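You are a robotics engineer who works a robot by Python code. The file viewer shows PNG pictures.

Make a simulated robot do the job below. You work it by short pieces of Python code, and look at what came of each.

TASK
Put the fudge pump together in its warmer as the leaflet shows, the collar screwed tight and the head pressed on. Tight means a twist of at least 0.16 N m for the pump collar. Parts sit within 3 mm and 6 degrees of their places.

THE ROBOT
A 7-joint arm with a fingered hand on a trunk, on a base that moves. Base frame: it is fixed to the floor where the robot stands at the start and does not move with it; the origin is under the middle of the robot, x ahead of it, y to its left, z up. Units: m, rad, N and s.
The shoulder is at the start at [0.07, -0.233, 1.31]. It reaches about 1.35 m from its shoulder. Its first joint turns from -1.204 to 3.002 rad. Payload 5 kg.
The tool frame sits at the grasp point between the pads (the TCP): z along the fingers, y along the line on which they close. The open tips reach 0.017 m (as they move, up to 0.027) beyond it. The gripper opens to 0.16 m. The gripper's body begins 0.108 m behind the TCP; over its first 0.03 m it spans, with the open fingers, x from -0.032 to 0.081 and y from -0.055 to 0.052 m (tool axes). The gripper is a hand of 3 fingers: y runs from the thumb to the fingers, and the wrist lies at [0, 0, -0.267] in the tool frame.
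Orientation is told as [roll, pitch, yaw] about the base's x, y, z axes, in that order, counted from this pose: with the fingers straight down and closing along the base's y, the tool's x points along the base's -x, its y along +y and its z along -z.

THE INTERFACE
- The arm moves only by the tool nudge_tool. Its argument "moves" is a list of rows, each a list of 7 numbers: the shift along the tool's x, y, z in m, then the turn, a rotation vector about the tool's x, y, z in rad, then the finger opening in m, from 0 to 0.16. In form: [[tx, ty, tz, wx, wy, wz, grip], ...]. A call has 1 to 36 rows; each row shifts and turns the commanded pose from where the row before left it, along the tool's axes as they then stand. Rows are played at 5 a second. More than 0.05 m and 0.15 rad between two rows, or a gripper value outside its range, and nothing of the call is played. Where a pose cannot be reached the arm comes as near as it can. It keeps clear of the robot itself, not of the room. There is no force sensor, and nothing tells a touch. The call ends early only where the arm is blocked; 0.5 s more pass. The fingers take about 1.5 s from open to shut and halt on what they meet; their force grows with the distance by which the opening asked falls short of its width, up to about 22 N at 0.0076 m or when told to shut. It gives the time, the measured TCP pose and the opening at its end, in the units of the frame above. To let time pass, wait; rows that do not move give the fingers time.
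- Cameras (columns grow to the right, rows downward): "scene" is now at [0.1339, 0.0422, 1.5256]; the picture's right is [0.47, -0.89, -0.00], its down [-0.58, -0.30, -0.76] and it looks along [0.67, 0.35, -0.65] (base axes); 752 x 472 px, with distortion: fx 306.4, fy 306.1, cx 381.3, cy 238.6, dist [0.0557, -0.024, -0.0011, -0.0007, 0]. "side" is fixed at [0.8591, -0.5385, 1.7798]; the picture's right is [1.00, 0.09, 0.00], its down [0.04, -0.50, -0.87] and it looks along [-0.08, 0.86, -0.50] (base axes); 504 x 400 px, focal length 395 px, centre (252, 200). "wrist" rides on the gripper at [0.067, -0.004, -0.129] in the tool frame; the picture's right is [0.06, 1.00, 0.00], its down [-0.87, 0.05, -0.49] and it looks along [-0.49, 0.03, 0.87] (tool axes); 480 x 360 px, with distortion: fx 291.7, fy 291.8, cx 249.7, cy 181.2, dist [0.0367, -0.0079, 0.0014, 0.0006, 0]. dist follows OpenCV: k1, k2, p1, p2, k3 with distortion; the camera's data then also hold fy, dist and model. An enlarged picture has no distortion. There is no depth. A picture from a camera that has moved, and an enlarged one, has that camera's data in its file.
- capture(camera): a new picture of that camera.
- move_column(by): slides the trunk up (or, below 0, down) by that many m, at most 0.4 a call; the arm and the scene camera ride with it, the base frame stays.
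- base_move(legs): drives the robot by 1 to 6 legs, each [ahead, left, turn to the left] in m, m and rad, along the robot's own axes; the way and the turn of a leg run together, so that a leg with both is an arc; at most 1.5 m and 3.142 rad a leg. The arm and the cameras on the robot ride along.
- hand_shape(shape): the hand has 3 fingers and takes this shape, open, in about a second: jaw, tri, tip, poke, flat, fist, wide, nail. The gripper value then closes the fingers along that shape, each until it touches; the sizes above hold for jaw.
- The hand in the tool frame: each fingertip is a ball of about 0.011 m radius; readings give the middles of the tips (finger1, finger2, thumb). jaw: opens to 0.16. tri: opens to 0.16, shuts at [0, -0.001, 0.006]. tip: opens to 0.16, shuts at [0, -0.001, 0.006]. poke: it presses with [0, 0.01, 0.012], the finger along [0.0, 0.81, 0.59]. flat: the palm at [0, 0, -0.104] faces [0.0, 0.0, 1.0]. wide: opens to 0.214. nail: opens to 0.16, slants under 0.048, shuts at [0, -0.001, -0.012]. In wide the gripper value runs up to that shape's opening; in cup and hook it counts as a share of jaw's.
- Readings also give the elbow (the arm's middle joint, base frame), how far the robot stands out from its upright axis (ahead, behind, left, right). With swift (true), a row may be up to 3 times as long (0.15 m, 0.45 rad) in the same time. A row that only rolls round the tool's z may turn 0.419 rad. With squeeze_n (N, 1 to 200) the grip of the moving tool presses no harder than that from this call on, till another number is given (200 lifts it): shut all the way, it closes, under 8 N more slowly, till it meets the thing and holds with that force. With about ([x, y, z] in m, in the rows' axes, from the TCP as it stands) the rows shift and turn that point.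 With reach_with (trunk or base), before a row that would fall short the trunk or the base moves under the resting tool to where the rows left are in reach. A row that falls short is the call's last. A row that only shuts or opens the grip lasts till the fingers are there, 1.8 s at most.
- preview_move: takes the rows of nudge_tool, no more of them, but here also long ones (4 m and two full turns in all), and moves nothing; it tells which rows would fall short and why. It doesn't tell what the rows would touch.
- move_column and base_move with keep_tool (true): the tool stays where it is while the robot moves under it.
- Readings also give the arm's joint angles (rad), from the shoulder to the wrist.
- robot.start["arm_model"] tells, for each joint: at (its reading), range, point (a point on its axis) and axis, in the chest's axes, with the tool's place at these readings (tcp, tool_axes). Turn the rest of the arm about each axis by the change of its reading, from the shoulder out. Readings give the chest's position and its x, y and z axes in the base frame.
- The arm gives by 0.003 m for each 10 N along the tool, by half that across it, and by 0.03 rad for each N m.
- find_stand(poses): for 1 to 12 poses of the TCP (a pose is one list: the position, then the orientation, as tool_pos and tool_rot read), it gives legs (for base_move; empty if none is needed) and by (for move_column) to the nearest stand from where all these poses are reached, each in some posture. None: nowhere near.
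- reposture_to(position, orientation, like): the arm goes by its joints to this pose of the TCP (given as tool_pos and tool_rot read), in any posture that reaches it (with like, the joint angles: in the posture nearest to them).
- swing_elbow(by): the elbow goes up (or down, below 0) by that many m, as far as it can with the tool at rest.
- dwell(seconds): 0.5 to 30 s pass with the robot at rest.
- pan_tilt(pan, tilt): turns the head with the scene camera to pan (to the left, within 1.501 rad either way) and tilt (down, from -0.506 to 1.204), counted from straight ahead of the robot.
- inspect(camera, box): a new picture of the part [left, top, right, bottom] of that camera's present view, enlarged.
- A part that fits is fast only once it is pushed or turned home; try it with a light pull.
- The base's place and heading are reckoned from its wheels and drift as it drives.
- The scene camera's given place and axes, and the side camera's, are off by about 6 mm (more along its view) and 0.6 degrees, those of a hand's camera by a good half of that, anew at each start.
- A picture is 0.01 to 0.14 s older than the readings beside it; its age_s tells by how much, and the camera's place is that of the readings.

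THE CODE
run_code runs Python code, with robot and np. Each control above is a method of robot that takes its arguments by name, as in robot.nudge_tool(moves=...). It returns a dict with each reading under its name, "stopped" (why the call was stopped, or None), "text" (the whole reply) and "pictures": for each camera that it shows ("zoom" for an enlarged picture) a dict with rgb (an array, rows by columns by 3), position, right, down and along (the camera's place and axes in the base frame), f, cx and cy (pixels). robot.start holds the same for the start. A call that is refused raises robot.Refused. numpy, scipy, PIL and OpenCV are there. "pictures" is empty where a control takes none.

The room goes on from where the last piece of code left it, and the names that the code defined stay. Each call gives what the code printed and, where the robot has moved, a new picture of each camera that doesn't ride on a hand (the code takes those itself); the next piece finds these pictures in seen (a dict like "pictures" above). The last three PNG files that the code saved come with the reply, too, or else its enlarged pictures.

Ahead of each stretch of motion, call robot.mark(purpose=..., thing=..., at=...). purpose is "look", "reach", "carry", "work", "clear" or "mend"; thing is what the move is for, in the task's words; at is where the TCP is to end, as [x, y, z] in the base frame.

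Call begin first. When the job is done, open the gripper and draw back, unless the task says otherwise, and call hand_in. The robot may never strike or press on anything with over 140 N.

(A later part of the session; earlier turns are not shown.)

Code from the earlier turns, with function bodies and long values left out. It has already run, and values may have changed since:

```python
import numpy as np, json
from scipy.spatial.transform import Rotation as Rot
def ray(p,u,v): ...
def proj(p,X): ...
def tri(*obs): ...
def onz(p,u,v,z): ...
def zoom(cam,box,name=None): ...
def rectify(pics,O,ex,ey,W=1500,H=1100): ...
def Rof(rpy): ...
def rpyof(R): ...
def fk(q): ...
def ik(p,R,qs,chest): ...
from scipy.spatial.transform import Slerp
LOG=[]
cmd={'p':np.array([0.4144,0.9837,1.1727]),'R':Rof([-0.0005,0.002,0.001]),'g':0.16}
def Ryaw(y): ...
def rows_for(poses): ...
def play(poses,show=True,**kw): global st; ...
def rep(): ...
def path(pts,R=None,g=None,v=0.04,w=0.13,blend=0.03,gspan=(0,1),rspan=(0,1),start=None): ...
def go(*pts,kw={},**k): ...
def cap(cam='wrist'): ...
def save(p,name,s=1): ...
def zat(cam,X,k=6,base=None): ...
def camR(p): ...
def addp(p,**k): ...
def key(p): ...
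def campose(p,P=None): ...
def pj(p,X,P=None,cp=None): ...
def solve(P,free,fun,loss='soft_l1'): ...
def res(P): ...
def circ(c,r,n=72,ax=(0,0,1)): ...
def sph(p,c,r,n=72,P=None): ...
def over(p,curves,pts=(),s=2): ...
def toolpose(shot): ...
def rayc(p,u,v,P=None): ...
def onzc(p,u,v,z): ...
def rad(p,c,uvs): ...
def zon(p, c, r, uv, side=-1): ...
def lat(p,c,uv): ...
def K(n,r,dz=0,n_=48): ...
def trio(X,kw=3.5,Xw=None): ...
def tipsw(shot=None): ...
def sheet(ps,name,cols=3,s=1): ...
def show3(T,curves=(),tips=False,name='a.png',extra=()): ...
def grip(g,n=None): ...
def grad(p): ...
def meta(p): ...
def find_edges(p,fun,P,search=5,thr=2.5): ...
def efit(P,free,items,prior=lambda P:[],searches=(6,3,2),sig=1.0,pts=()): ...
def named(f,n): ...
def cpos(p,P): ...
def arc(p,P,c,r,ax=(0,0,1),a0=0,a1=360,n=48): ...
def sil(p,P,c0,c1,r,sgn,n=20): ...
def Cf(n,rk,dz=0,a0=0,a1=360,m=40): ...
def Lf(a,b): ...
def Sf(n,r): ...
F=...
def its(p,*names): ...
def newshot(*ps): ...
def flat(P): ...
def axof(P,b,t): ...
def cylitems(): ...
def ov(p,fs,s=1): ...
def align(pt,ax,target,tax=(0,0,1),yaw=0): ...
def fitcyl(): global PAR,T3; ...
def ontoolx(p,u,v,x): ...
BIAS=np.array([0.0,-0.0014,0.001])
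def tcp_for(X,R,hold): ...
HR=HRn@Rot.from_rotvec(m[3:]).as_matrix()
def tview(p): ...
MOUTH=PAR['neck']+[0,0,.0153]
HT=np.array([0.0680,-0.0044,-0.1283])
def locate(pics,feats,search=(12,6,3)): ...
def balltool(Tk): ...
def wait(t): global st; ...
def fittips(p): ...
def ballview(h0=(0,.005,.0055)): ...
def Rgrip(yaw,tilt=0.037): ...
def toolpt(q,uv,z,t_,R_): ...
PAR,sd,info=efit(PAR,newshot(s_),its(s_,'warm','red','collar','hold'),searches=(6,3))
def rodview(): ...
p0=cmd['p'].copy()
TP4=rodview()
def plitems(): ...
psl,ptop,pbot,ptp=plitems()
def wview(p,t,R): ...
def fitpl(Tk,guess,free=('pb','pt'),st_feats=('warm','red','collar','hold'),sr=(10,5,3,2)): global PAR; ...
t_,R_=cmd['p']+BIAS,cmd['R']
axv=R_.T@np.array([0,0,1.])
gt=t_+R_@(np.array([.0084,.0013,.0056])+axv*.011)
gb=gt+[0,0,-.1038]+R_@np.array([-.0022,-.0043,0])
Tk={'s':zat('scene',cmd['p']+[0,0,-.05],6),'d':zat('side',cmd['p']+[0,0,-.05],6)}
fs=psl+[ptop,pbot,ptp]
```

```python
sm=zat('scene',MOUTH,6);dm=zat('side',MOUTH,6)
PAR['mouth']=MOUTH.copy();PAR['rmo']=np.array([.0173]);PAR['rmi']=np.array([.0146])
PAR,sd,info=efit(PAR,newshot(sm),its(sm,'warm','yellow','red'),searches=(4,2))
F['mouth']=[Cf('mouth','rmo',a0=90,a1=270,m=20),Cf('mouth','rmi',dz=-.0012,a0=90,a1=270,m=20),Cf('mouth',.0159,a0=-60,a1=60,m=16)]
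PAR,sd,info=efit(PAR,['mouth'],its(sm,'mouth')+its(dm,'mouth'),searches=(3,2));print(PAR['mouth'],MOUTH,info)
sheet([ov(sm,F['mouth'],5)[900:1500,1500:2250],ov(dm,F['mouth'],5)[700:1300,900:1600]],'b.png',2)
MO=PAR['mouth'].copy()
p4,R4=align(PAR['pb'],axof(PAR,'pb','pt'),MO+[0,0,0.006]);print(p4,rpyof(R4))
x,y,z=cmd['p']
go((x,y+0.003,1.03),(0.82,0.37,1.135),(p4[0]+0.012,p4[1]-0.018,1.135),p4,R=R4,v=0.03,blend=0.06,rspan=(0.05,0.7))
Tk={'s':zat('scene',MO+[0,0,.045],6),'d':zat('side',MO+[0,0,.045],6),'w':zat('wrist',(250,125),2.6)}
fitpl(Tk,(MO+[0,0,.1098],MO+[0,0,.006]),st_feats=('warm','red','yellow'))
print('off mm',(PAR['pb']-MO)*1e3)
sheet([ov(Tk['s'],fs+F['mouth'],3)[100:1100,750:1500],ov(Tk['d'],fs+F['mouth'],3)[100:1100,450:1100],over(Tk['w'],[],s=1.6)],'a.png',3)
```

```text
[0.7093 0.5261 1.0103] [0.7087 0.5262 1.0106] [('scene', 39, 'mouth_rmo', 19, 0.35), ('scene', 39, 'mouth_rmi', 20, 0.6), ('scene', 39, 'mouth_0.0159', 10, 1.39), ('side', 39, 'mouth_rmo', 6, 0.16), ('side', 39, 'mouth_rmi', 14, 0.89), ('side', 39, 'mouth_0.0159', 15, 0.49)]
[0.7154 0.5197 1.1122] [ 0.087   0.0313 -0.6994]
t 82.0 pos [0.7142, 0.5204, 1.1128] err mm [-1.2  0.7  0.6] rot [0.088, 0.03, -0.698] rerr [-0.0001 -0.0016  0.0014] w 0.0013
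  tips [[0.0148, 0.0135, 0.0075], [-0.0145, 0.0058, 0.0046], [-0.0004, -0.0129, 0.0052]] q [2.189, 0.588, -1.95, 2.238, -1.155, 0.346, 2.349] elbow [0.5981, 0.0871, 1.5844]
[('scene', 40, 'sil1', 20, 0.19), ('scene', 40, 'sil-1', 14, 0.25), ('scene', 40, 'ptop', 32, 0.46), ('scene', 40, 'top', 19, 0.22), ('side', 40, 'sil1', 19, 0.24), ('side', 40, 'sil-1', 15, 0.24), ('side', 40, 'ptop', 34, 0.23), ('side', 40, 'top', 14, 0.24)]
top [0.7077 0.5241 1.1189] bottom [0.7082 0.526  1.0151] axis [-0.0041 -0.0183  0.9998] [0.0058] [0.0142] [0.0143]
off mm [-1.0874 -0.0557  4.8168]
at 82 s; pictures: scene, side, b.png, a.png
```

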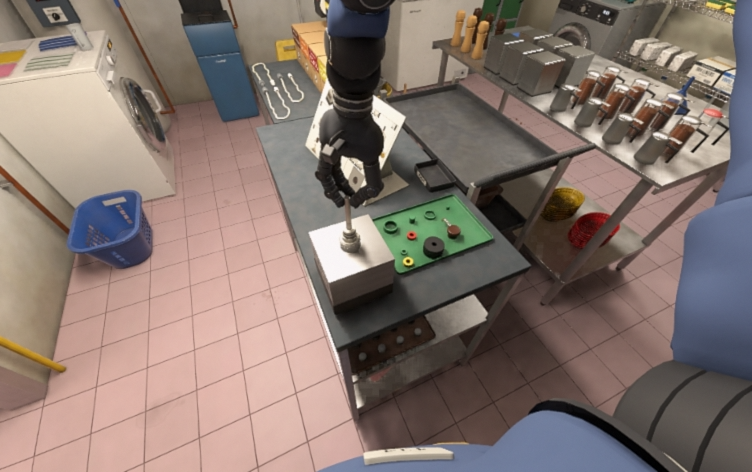

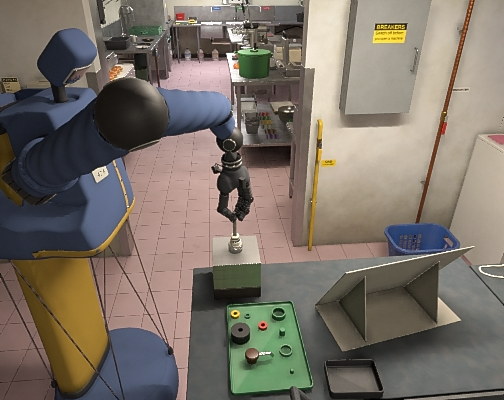

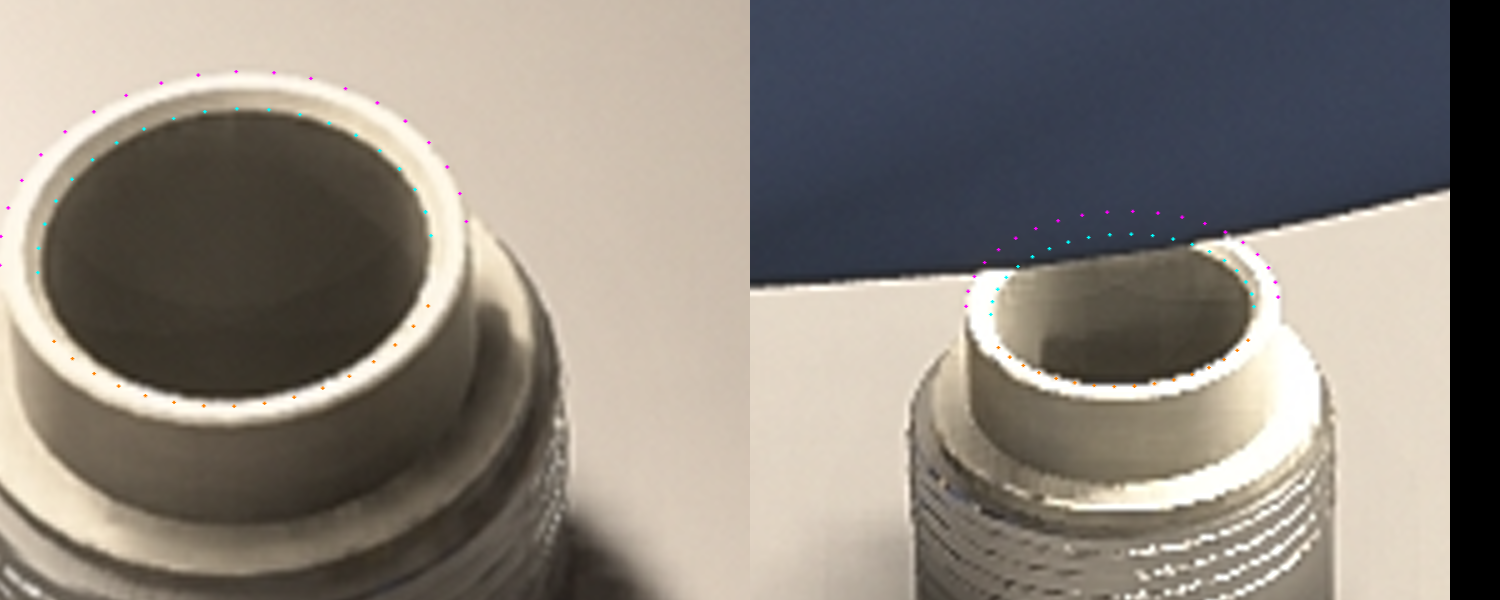

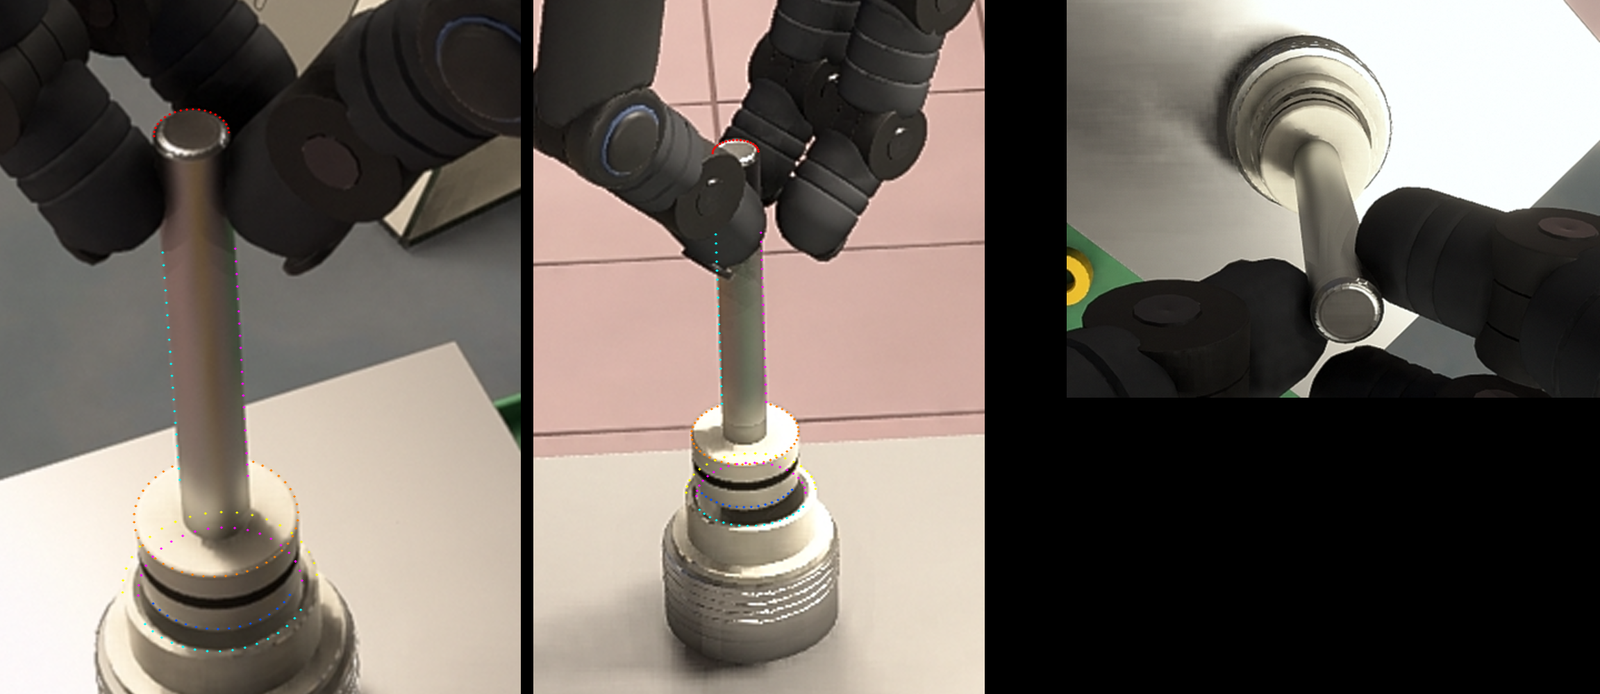

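```python
p5,R5=align(PAR['pb'],axof(PAR,'pb','pt'),MO+[0.0001,0,0.003])
pp=[((cmd['p']+p5)/2,Slerp([0,1],Rot.from_matrix([cmd['R'],R5]))(0.5).as_matrix(),0.003),(p5,R5,0.003),(p5,R5,0.003)]
pp+=[(p5+[0,0,-dz],R5,0.003) for dz in (0.002,0.004,0.007,0.011,0.016,0.02)]
play(pp)
Tk={'s':zat('scene',MO+[0,0,.04],6),'d':zat('side',MO+[0,0,.04],6),'w':zat('wrist',(250,125),2.6)}
def fitrod(Tk,top,bot,st_feats=('warm','red','yellow'),sr=(8,4,2),lo=1.016,hi=.026):
    global PAR
    s_=Tk['s'];PAR,sd,info=efit(PAR,newshot(s_),its(s_,*st_feats),searches=(6,3))
    PAR['pt'],PAR['pb']=np.array(top,float),np.array(bot,float);ax=lambda P:axof(P,'pb','pt')
    sl=[named(lambda p,P,s=s:sil(p,P,P['pb']+ax(P)*(lo-P['pb'][2]),P['pt']-ax(P)*hi,.0058,s),'sil%d'%s) for s in(1,-1)]
    it=[(Tk[k],f) for k in('s','d') for f in sl+[ptp]];b0=PAR['pb'].copy()
    PAR,sd,info=efit(PAR,['pb','pt'],it,prior=lambda P:[np.array([np.linalg.norm(P['pt']-P['pb'])-.1038])/.0001,(P['pb']-b0)[:2]/.0004],searches=sr);print(info)
    print('top',PAR['pt'],'bottom',PAR['pb'],'axis',axof(PAR,'pb','pt'));return sl+[ptp]
fr=fitrod(Tk,MO+[0,0,.0868],MO+[0,0,-.017])
sheet([ov(Tk['s'],fr,3)[100:1100,750:1500],ov(Tk['d'],fr,3)[100:1100,450:1100],over(Tk['w'],[],s=1.6)],'a.png',3)
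```

```text
t 84.1 pos [0.7159, 0.5225, 1.0911] err mm [-1.1  0.9  0.7] rot [0.073, 0.026, -0.698] rerr [0.0042 0.0009 0.0018] w 0.0013
  tips [[0.0148, 0.0135, 0.0075], [-0.0145, 0.0058, 0.0046], [-0.0004, -0.0129, 0.0052]] q [2.157, 0.571, -1.962, 2.231, -1.157, 0.316, 2.347] elbow [0.6087, 0.094, 1.5698]
[('scene', 41, 'sil1', 18, 0.17), ('scene', 41, 'sil-1', 12, 0.33), ('scene', 41, 'top', 19, 0.27), ('side', 41, 'sil1', 17, 0.27), ('side', 41, 'sil-1', 15, 0.05), ('side', 41, 'top', 15, 0.21)]
top [0.7102 0.5255 1.0976] bottom [0.7096 0.526  0.9938] axis [ 0.0056 -0.0044  1.    ]
at 84 s; pictures: scene, side, a.png
```

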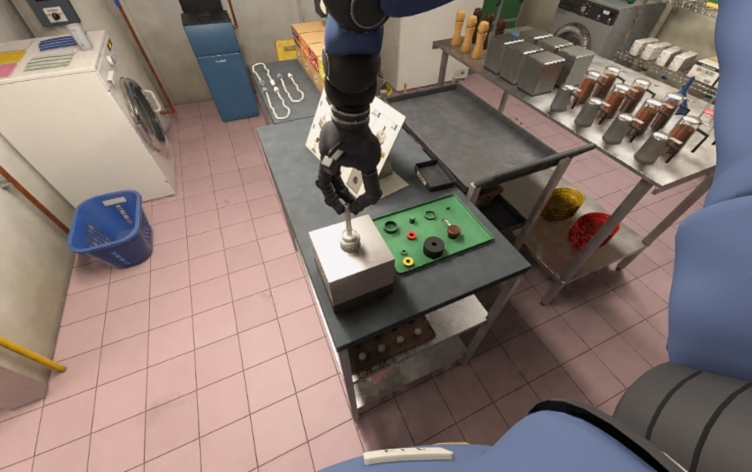

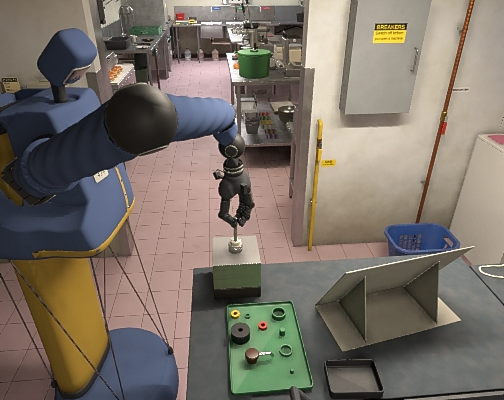

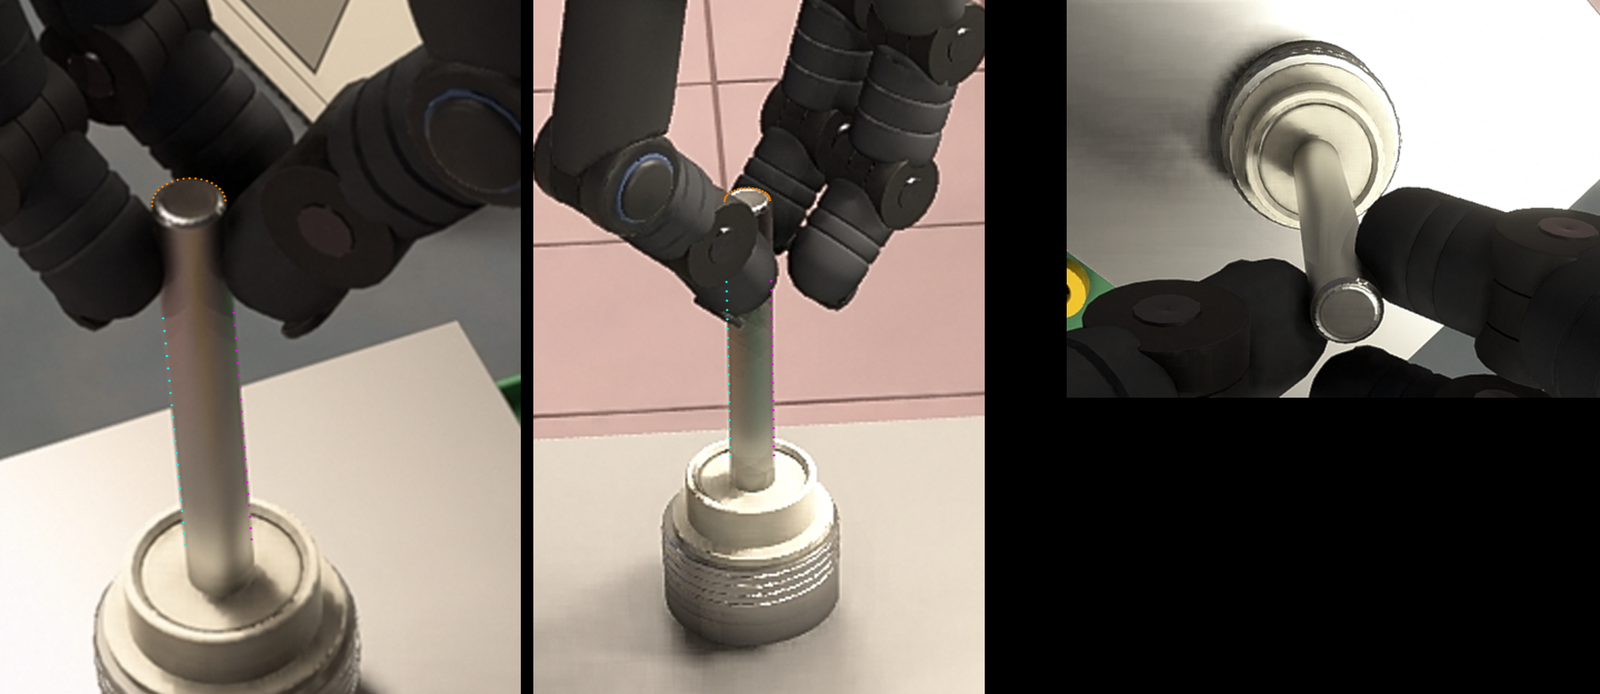

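```python
p0=cmd['p']+[-0.0005,0.0004,0]
play([(p0+[0,0,-dz],cmd['R'],0.003) for dz in (0.004,0.011,0.019,0.025,0.028,0.030)])
Tk={'s':zat('scene',MO+[0,0,.03],6),'d':zat('side',MO+[0,0,.03],6)}
fr=fitrod(Tk,MO+[0,0,.0573],MO+[0,0,-.0465])
robot.mark(purpose='clear',thing='plunger',at=cmd['p'].tolist())
play([(cmd['p'].copy(),cmd['R'].copy(),0.026)])
Tk={'s':zat('scene',MO+[0,0,.03],6),'d':zat('side',MO+[0,0,.03],6),'w':zat('wrist',(250,140),2.6)}
fr=fitrod(Tk,PAR['pt'],PAR['pb'],sr=(14,6,3,2),hi=.01)
sheet([ov(Tk['s'],fr,3)[100:1100,750:1500],ov(Tk['d'],fr,3)[100:1100,450:1100],over(Tk['w'],[],s=1.6)],'a.png',3)
```

```text
t 85.8 pos [0.715, 0.521, 1.0624] err mm [-1.5 -1.   2. ] rot [0.071, 0.025, -0.702] rerr [ 0.002   0.0014 -0.0021] w 0.0012
  tips [[0.0157, 0.0108, 0.0064], [-0.0145, 0.0058, 0.0046], [-0.0004, -0.0129, 0.0052]] q [2.121, 0.564, -1.988, 2.236, -1.134, 0.262, 2.351] elbow [0.6193, 0.0988, 1.5532]
[('scene', 42, 'sil1', 18, 0.47), ('scene', 42, 'sil-1', 19, 0.27), ('scene', 42, 'top', 6, 0.48), ('side', 42, 'sil1', 15, 0.23), ('side', 42, 'sil-1', 11, 0.21), ('side', 42, 'top', 4, 0.93)]
top [0.709  0.5259 1.0684] bottom [0.7095 0.5259 0.9646] axis [-0.0047 -0.0003  1.    ]
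t 87.1 pos [0.7145, 0.5214, 1.0622] err mm [-2.  -0.6  1.8] rot [0.072, 0.026, -0.699] rerr [0.0034 0.0015 0.0008] w 0.0268
  tips [[0.0147, 0.0231, 0.0058], [-0.0145, 0.022, 0.0063], [0.0004, -0.0244, 0.0038]] q [2.121, 0.562, -1.988, 2.238, -1.134, 0.26, 2.353] elbow [0.6193, 0.0988, 1.5532]
[('scene', 43, 'sil1', 20, 0.27), ('scene', 43, 'sil-1', 17, 0.25), ('scene', 43, 'top', 8, 0.53), ('side', 43, 'sil1', 18, 0.14), ('side', 43, 'sil-1', 10, 0.33), ('side', 43, 'top', 7, 0.32)]
top [0.7092 0.5266 1.0687] bottom [0.7094 0.5262 0.9649] axis [-0.0021  0.0038  1.    ]
at 87 s; pictures: scene, side, a.png
```

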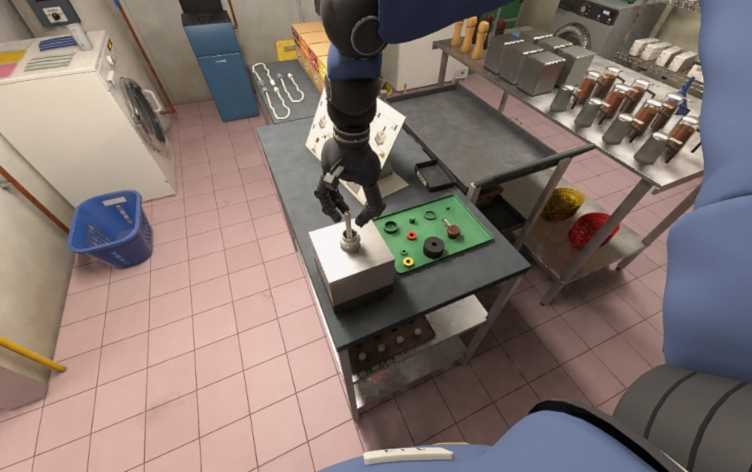

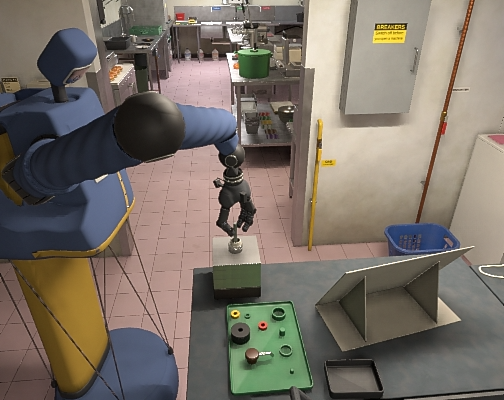

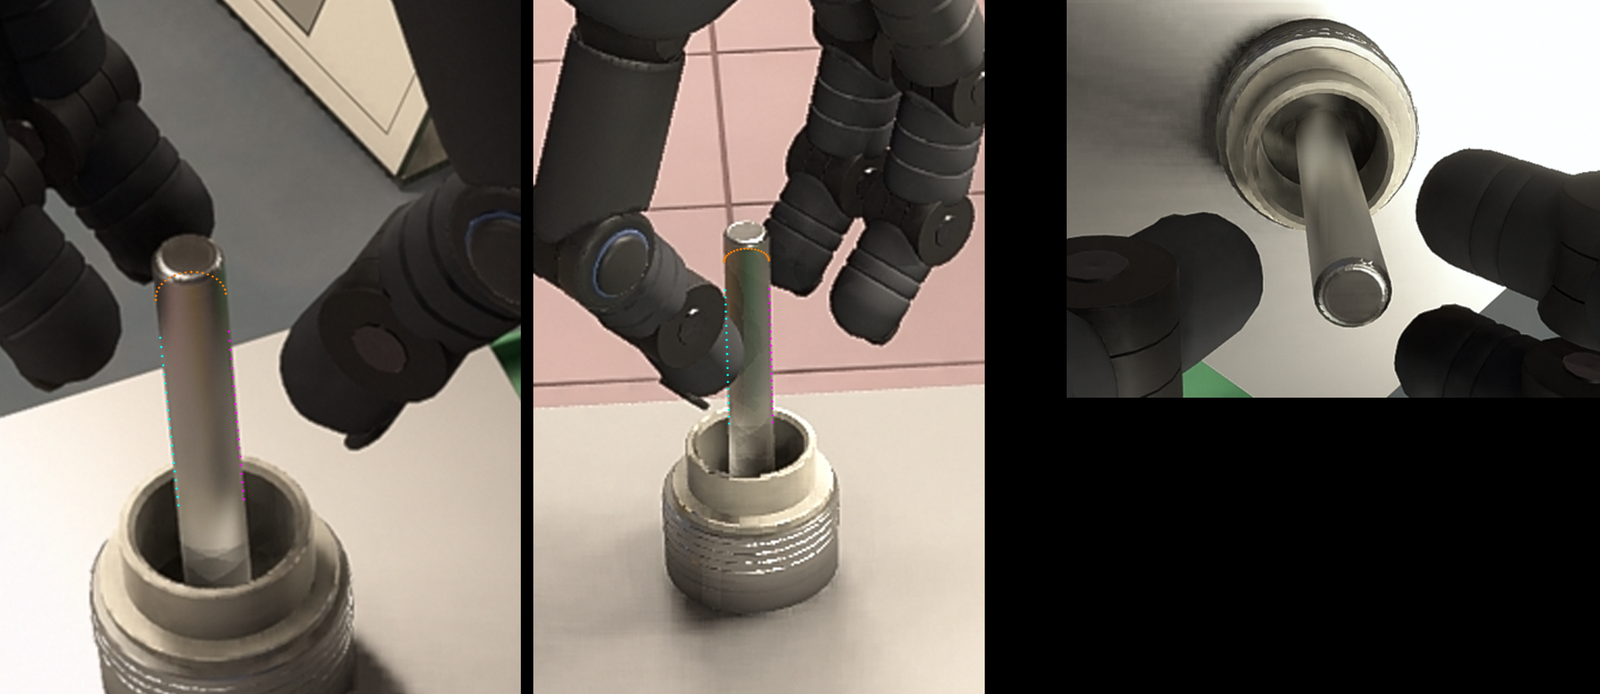

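```python
fr=fitrod(Tk,MO+[0,0,.0665],MO+[0,0,-.0373],sr=(4,2),hi=.01);ROD=PAR['pt'].copy()
sheet([ov(Tk['s'],fr,3)[100:1100,750:1500],ov(Tk['d'],fr,3)[100:1100,450:1100]],'b.png',3,s=.7)
Rc_=Ryaw(-0.15)
HOLDC=np.array([0.0003,0.0020,0.0056])
pc=tcp_for(PAR['collar']+[0,0,-0.012],Rc_,HOLDC);print(pc)
robot.mark(purpose='reach',thing='pump collar',at=pc.tolist())
x,y,z=cmd['p']
go((x,y,1.125),(0.735,0.40,1.09),(pc[0],pc[1]+0.005,0.96),pc+[0,0,0.035],R=Rc_,g=0.068,v=0.038,blend=0.035,gspan=(0.1,0.7),rspan=(0.15,0.8))
TC1=trio(PAR['collar'],2.0);q=tview(TC1['w']);t_,R_=cmd['p']+BIAS,toolpose(len(LOG))[1]
def fitdisc(q,X,r,t_,R_,sr=(12,6,3),zs=.0002,a=(0,360)):
    axv=R_.T@np.array([0,0,1.]);Q=dict(PAR);Q['h']=R_.T@(X-t_);h0=Q['h'].copy()
    rs=r if isinstance(r,(list,tuple)) else [r]
    fs=[named(lambda p,P,r=r:arc(p,P,P['h'],r,axv,*a),'m') for r in rs]
    Q,sd,info=efit(Q,['h'],[(q,f) for f in fs],prior=lambda P:[(P['h'][2:]-h0[2])/zs*.2],searches=sr);print('expected',h0*1e3,'seen',Q['h']*1e3,info)
    return Q['h'],over(q,[f(q,Q) for f in fs],s=1.6)
h,im=fitdisc(q,PAR['collar'],.0287,t_,R_)
sheet([im,TC1['s']],'a.png',2)
```

```text
[('scene', 43, 'sil1', 19, 0.24), ('scene', 43, 'sil-1', 18, 0.36), ('scene', 43, 'top', 17, 0.69), ('side', 43, 'sil1', 19, 0.18), ('side', 43, 'sil-1', 9, 0.22), ('side', 43, 'top', 14, 0.63)]
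top [0.7094 0.5265 1.0772] bottom [0.7092 0.5264 0.9734] axis [0.0016 0.0017 1.    ]
[0.7513 0.285  0.8493]
t 90.4 pos [0.7488, 0.2859, 0.8846] err mm [-2.5  0.9  0.3] rot [-0.003, -0.001, -0.144] rerr [-0.0031 -0.0005  0.006 ] w 0.0669
  tips [[0.0145, 0.0442, 0.0057], [-0.0144, 0.0437, 0.0058], [0.0004, -0.0456, 0.0053]] q [1.946, 0.883, -2.232, 2.121, -1.143, 0.01, 1.309] elbow [0.5546, -0.048, 1.4285]
expected [ 0.3166  2.0876 28.5936] seen [-1.1152  1.2805 27.9927] [('tool', 0, 'm', 47, 0.34)]
at 90 s; pictures: scene, side, b.png, a.png
```

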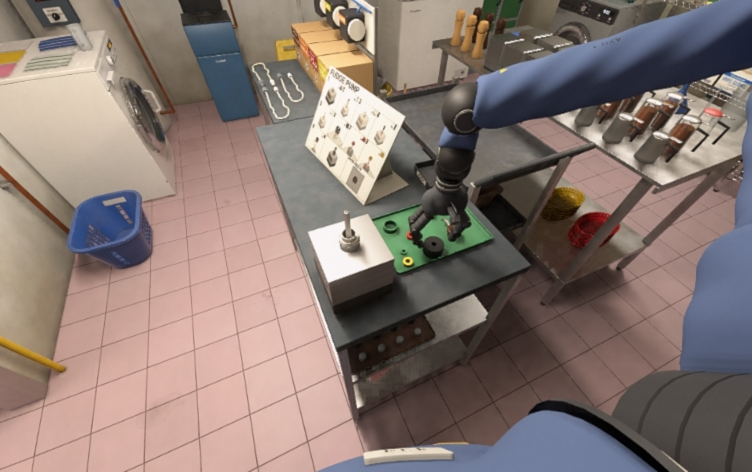

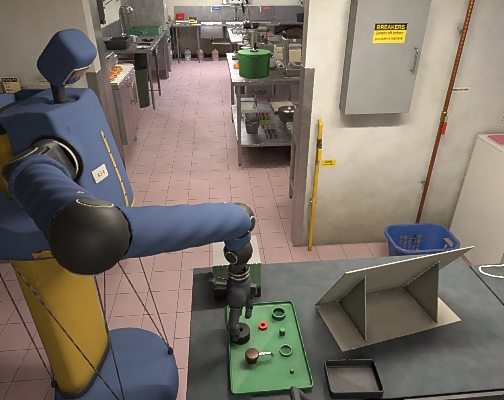

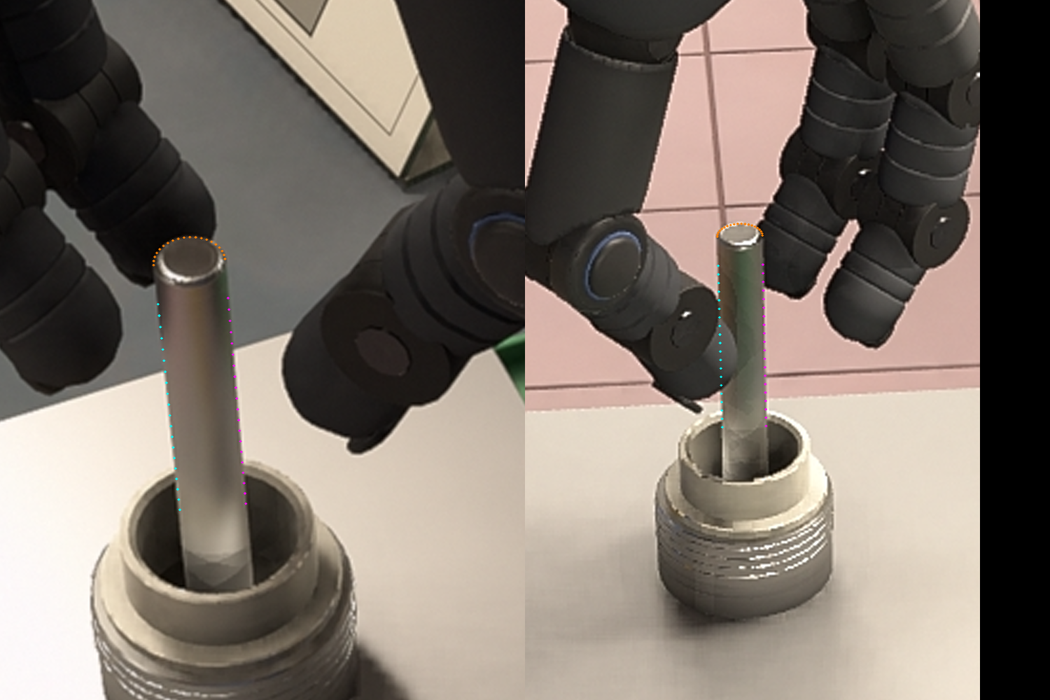

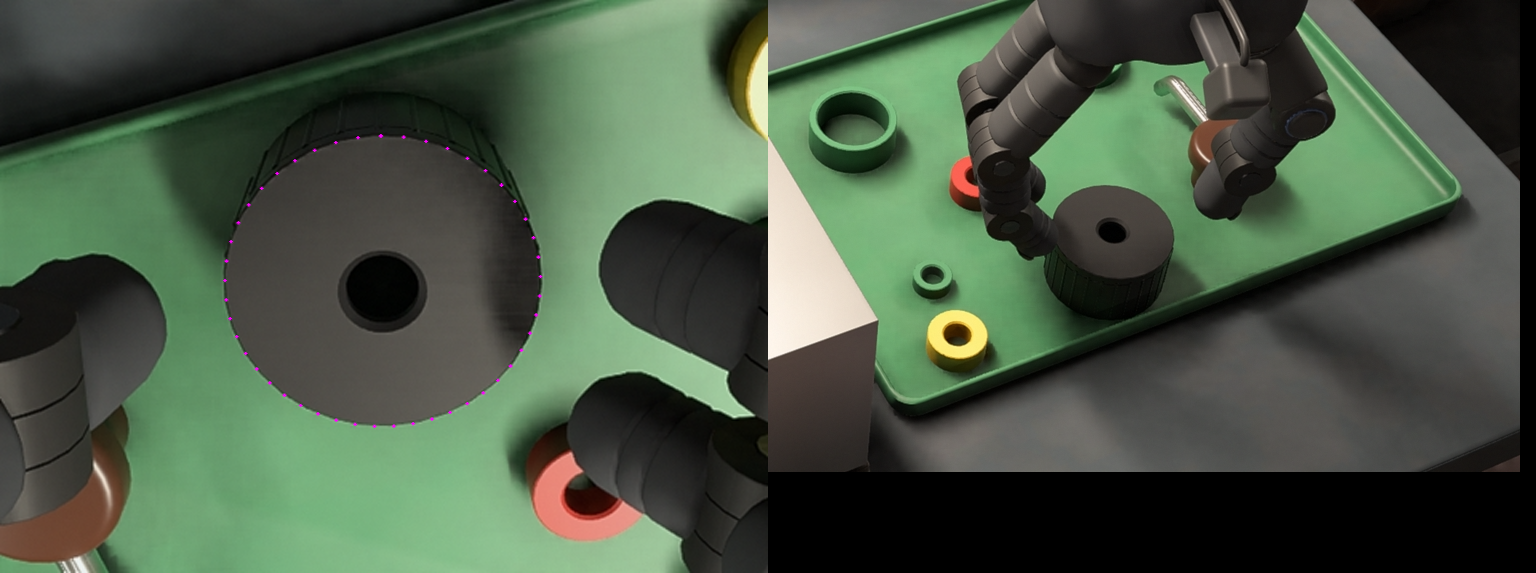

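```python
go(cmd['p']+cmd['R']@np.array([-0.0009,-0.0005,0.0345]),v=0.016)
grip(0.045,10)
def collarview():
    w=zat('wrist',(250,180),1.7);q=tview(w);Q=dict(PAR);Q['h']=np.array([0.0003,.002,-.0064]);Q['a']=np.array([0.,0.])
    ax=lambda P:np.array([P['a'][0],P['a'][1],-1.])
    fs=[named(lambda p,P:arc(p,P,P['h'],.0287,ax(P),n=72),'o'),named(lambda p,P:arc(p,P,P['h'],.0081,ax(P),n=24),'i'),named(lambda p,P:arc(p,P,P['h']-ax(P)*.032,.0290,ax(P),-45,45,20),'b')]
    Q,sd,info=efit(Q,['h','a'],[(q,f) for f in fs],prior=lambda P:[P['a']/.02],searches=(10,5,3));print('collar top in tool',Q['h']*1e3,'axis',Q['a'],sd['a'],info)
    return Q['h'],ax(Q),over(q,[f(q,Q) for f in fs],s=1.65)
h,a,im=collarview()
sheet([im,zat('scene',PAR['collar'],6)],'a.png',2)
```

```text
t 91.8 pos [0.7519, 0.2839, 0.8498] err mm [-0.3 -0.5  0. ] rot [-0.001, -0.002, -0.144] rerr [-0.0013 -0.0018  0.006 ] w 0.0669
  tips [[0.0145, 0.0442, 0.0057], [-0.0144, 0.0437, 0.0058], [0.0004, -0.0456, 0.0053]] q [1.845, 0.895, -2.182, 2.091, -1.147, -0.049, 1.281] elbow [0.5618, -0.0503, 1.3926]
t 93.3 pos [0.7523, 0.2841, 0.8496] err mm [ 0.1 -0.3 -0.2] rot [-0.001, -0.002, -0.145] rerr [-0.0013 -0.0018  0.005 ] w 0.0501
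  tips [[0.0154, 0.0353, 0.0066], [-0.0141, 0.0362, 0.006], [-0.0004, -0.0361, 0.0052]] q [1.843, 0.894, -2.182, 2.089, -1.147, -0.049, 1.281] elbow [0.561, -0.0506, 1.3935]
collar top in tool [ 0.5716  2.3846 -6.556 ] axis [-0.0079  0.0091] [0.0028 0.0047] [('tool', 0, 'o', 71, 0.27), ('tool', 0, 'i', 24, 0.36), ('tool', 0, 'b', 19, 0.2)]
at 93 s; pictures: scene, side, a.png
```

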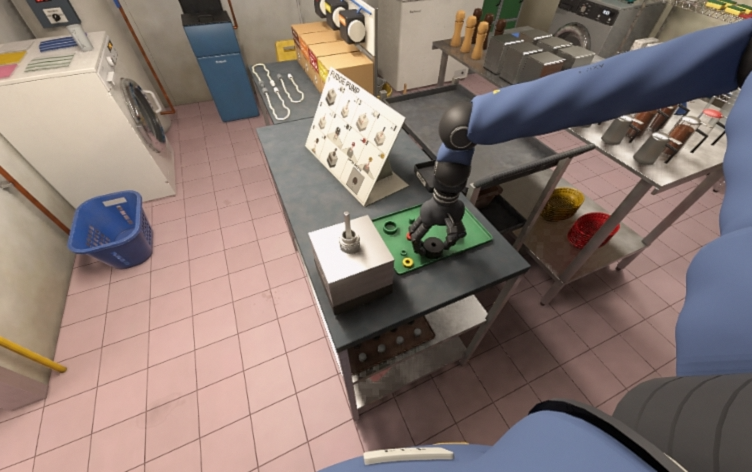

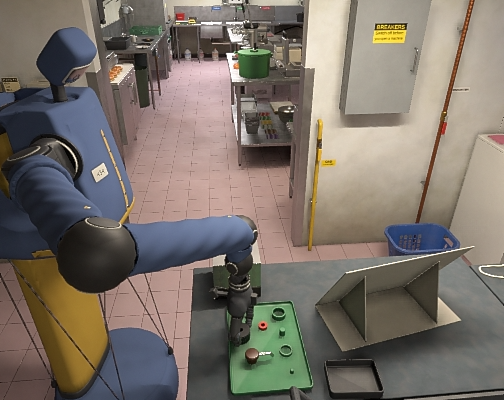

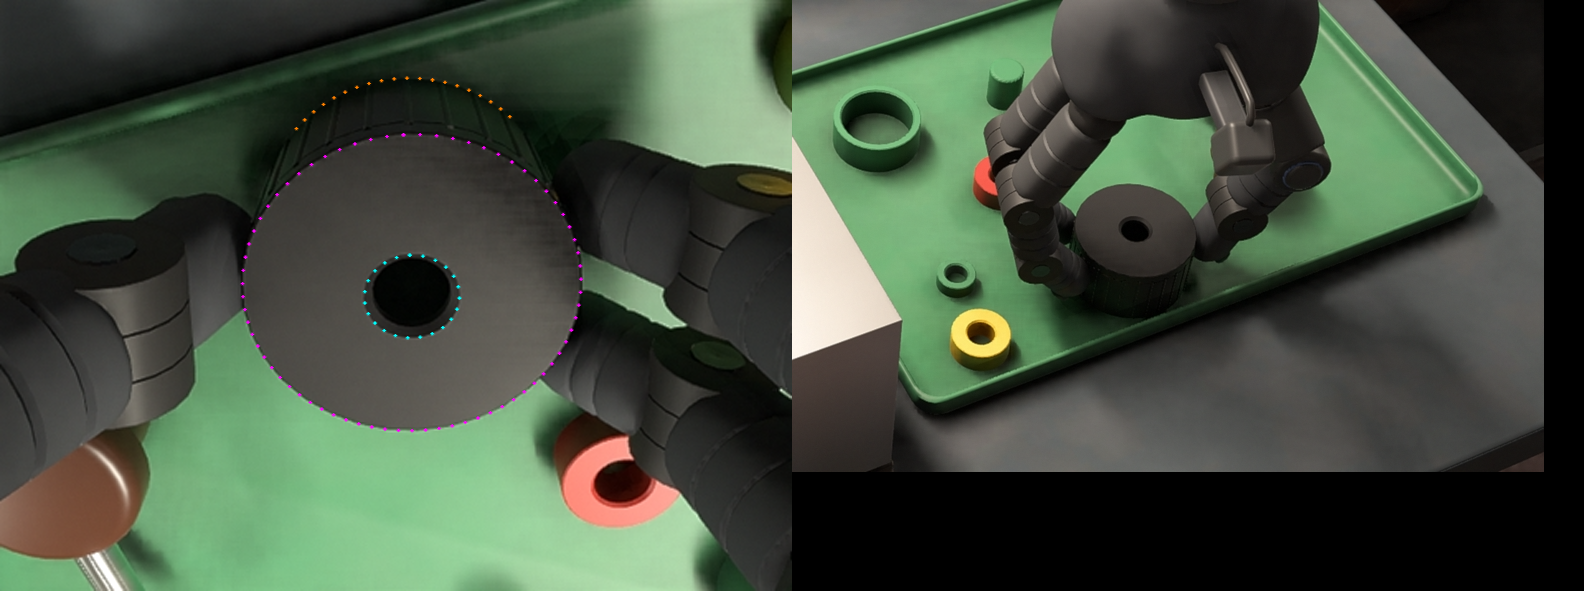

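```python
def withyaw(pp,dyaw,span=(0,1)):
    """add a turn about the upright to a list of poses"""
    n=len(pp);w=np.zeros(n);i0,i1=int(round(span[0]*n)),int(round(span[1]*n));m=i1-i0
    w[i0:i1]=np.r_[0.35,0.75,np.ones(m-4),0.75,0.35];T=np.cumsum(w)/w.sum()
    return [(p,Rot.from_rotvec([0,0,dyaw*t]).as_matrix()@R,g) for (p,R,g),t in zip(pp,T)]
YAW1=4.35
HC=np.array([0.0005,0.0024,-0.0065])
p6=tcp_for(ROD+[0,0,0.007+0.032],Ryaw(YAW1),HC);print(p6)
x,y,z=cmd['p']
pts=[(x,y,1.0),(0.735,0.37,1.135),(p6[0],p6[1]-0.01,1.135),p6]
pp=path(pts,v=0.0135,blend=0.07);print(len(pp))
pp=withyaw(pp,YAW1+0.15,(0.06,1))
rows=rows_for(pp);print(np.abs(np.array(rows)[:,5]).max())
print(robot.preview_move(moves=rows_for(pp[1::2] if len(pp)%2==0 else pp[::2]))['text'])
```

```text
[0.707  0.5283 1.1087]
37
0.13554216867469931
every row is in reach
fingertips at the last pose, as now bent (base frame): [[0.745, 0.529, 1.103], [0.734, 0.501, 1.103], [0.672, 0.541, 1.104]]
at 93 s; pictures: scene, side
```

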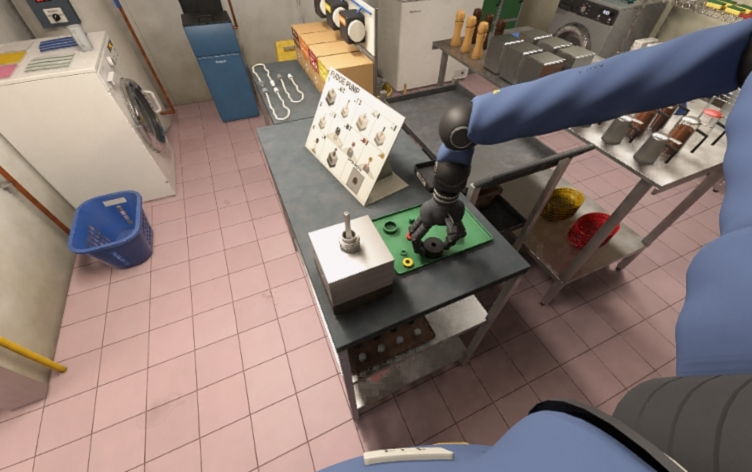

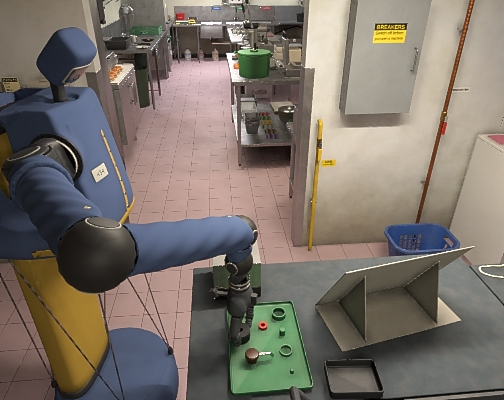

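```python
pp=withyaw(path(pts,v=0.0139,blend=0.07),YAW1+0.15,(0.08,1));print(len(pp),np.abs(np.array(rows_for(pp))[:,5]).max())
robot.mark(purpose='carry',thing='pump collar',at=[p6[0],p6[1],1.02])
play(pp)
h,a,im=collarview()
def fitcollar(guess,feats=('warm','red','yellow'),sr=(8,4,2),zoomat=None):
    global PAR
    X=np.array(guess,float);za=X-[0,0,.03] if zoomat is None else zoomat
    Tk={'s':zat('scene',za,6),'d':zat('side',za,6)};s_=Tk['s']
    PAR,sd,info=efit(PAR,newshot(s_),its(s_,*feats),searches=(6,3))
    PAR['k']=X;PAR['ka']=np.zeros(2);ax=lambda P:np.array([P['ka'][0],P['ka'][1],1.])
    fs=[named(lambda p,P:arc(p,P,P['k'],.0287,ax(P),n=60),'o'),named(lambda p,P:arc(p,P,P['k']-ax(P)*.032,.0288,ax(P),-80,80,30),'b')]
    fs+=[named(lambda p,P,s=s:sil(p,P,P['k']-ax(P)*.028,P['k']-ax(P)*.005,.0291,s,8),'s') for s in(1,-1)]
    PAR,sd,info=efit(PAR,['k','ka'],[(Tk[k],f) for k in 'sd' for f in fs],prior=lambda P:[P['ka']/.02],searches=sr)
    print('collar top',PAR['k'],'tilt',PAR['ka'],sd['ka'],[i[3:] for i in info])
    return Tk,[ov(Tk['s'],fs,2.5)[100:950,550:1340],ov(Tk['d'],fs,3)[100:950,350:1140]]
Tk,ims=fitcollar(cmd['p']+BIAS+cmd['R']@h)
print('rod',ROD)
sheet(ims+[im],'a.png',2)
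```

```text
36 0.14423076923076975
t 101.0 pos [0.7055, 0.5281, 1.1095] err mm [-1.5 -0.2  0.8] rot [0.002, 0.002, -1.941] rerr [ 0.0012 -0.0026 -0.0078] w 0.0502
  tips [[0.0154, 0.0353, 0.0066], [-0.0141, 0.0362, 0.006], [-0.0004, -0.0361, 0.0052]] q [2.248, 0.49, -2.026, 2.218, -1.127, 0.401, -2.66] elbow [0.602, 0.1319, 1.6169]
collar top in tool [ 0.7542  2.4128 -6.6093] axis [0.0005 0.0149] [0.003  0.0049] [('tool', 0, 'o', 70, 0.47), ('tool', 0, 'i', 22, 0.62), ('tool', 0, 'b', 16, 0.21)]
collar top [0.7077 0.5262 1.1159] tilt [ 0.0027 -0.0016] [0.0036 0.0034] [(26, 0.41), (18, 0.3), (8, 0.25), (7, 0.73), (56, 0.34), (22, 0.3), (7, 0.61)]
rod [0.7094 0.5265 1.0772]
at 101 s; pictures: scene, side, a.png
```

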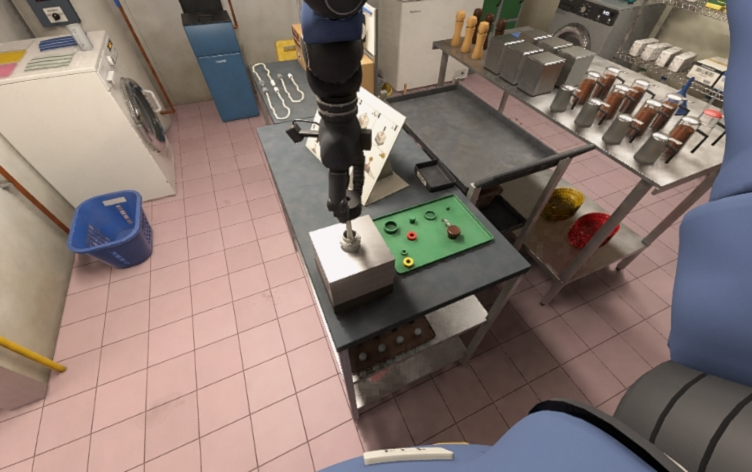

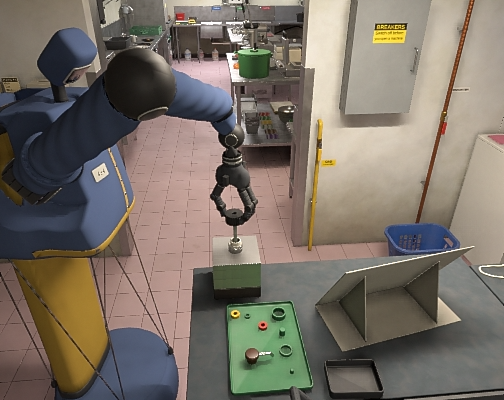

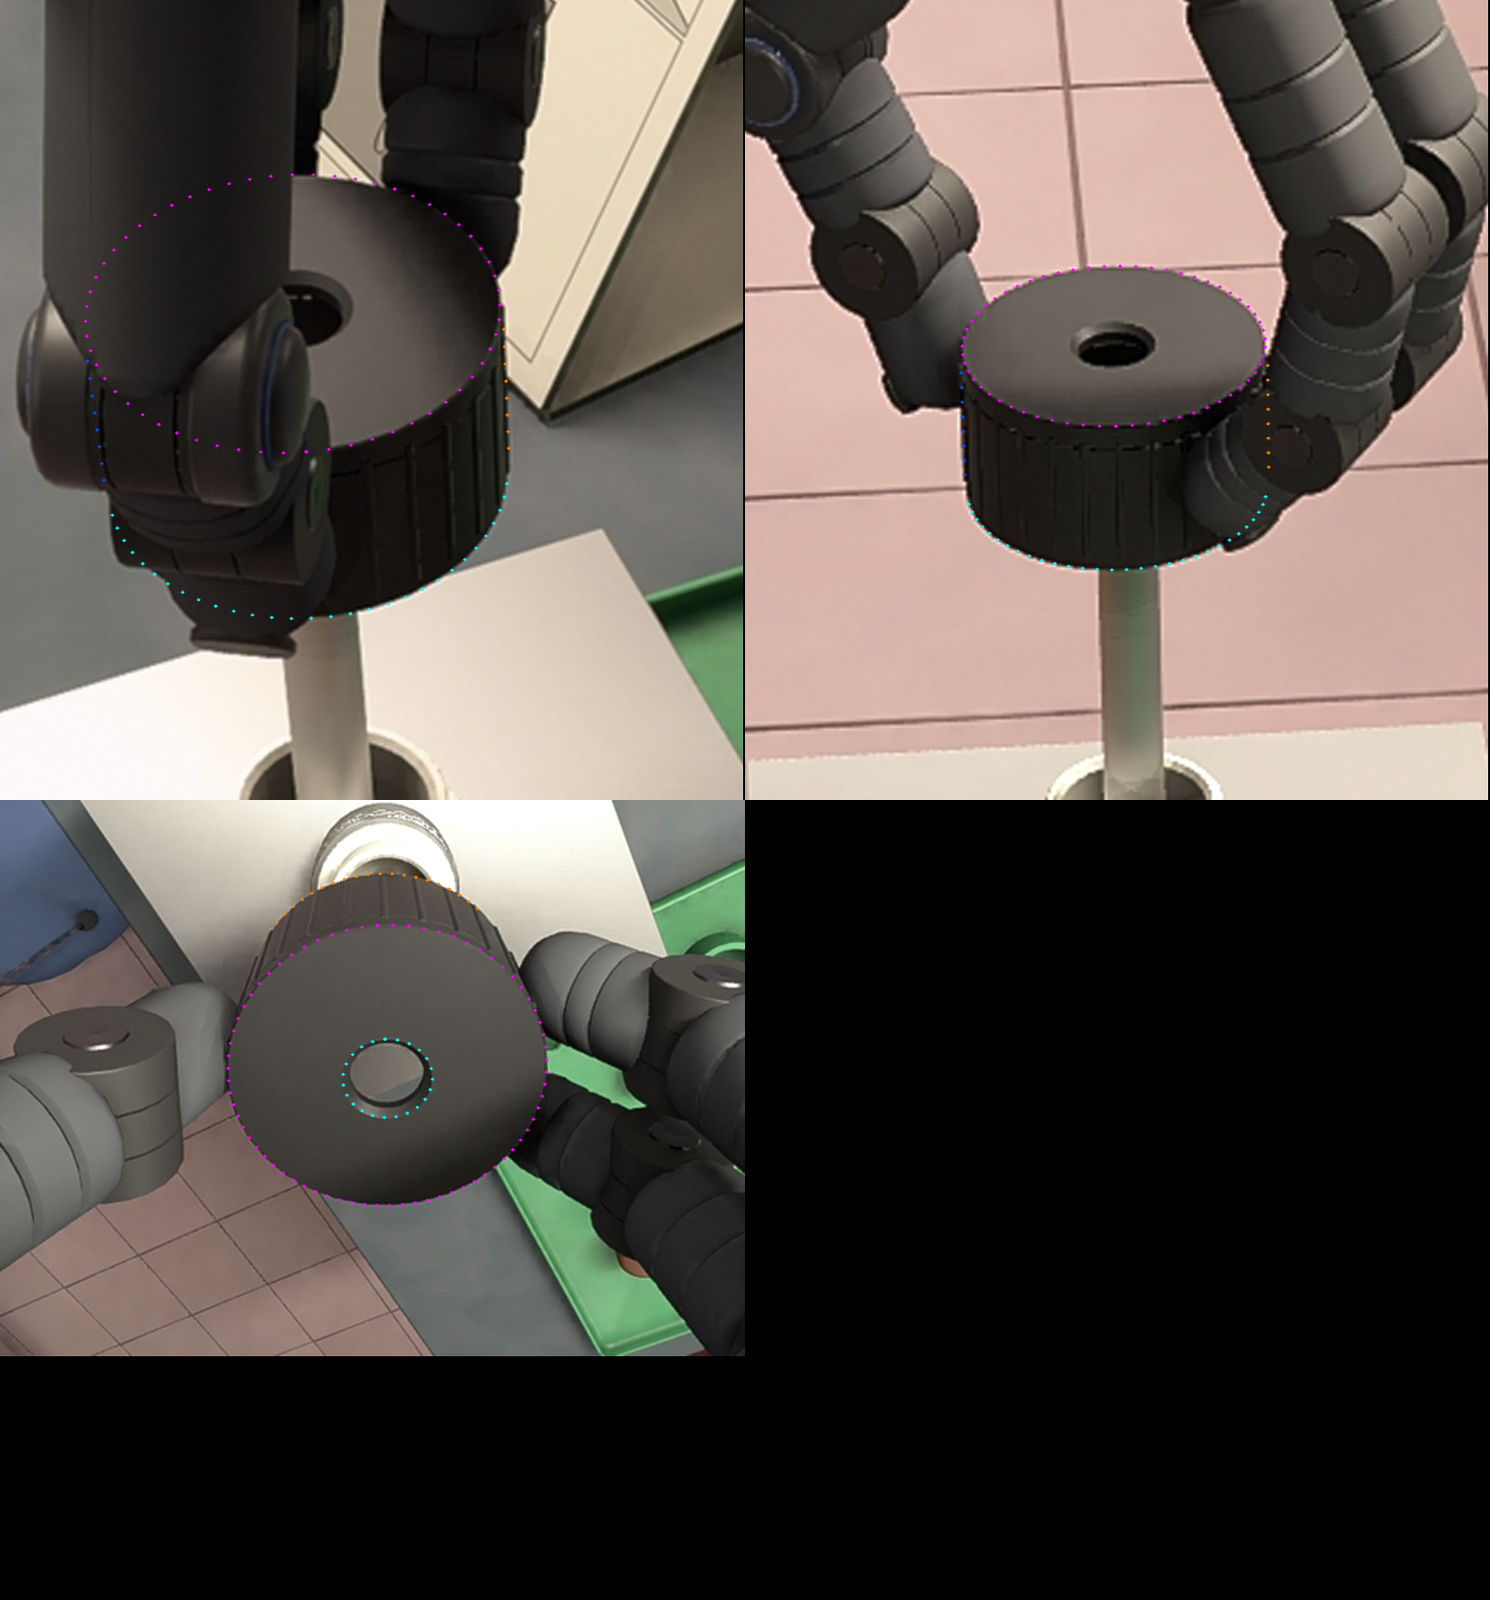

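```python
g=cmd['g'];p0=cmd['p']+[0.0015,0.0002,0]
play([(cmd['p']*(1-f)+p0*f+[0,0,-dz],cmd['R'],g) for f,dz in ((.5,0.004),(1,0.012),(1,0.022),(1,0.029),(1,0.0325))])
Tk,ims=fitcollar(PAR['k']+[.0015,.0002,-.0325]);wz=zat('wrist',(250,165),4)
sheet(ims+[over(wz,[],s=1.6)],'a.png',2)
```

```text
t 102.3 pos [0.707, 0.5291, 1.0765] err mm [-1.5  0.6  0.3] rot [0.0, 0.002, -1.941] rerr [ 0.0019 -0.0007 -0.0078] w 0.0502
  tips [[0.0154, 0.0353, 0.0066], [-0.0141, 0.0362, 0.006], [-0.0004, -0.0361, 0.0052]] q [2.197, 0.482, -2.042, 2.222, -1.115, 0.342, -2.656] elbow [0.618, 0.1389, 1.5978]
collar top [0.7095 0.5268 1.0825] tilt [ 0.0034 -0.0007] [0.0036 0.0034] [(27, 0.39), (15, 0.45), (8, 0.23), (5, 0.44), (56, 0.3), (22, 0.14), (8, 0.29)]
at 102 s; pictures: scene, side, a.png
```

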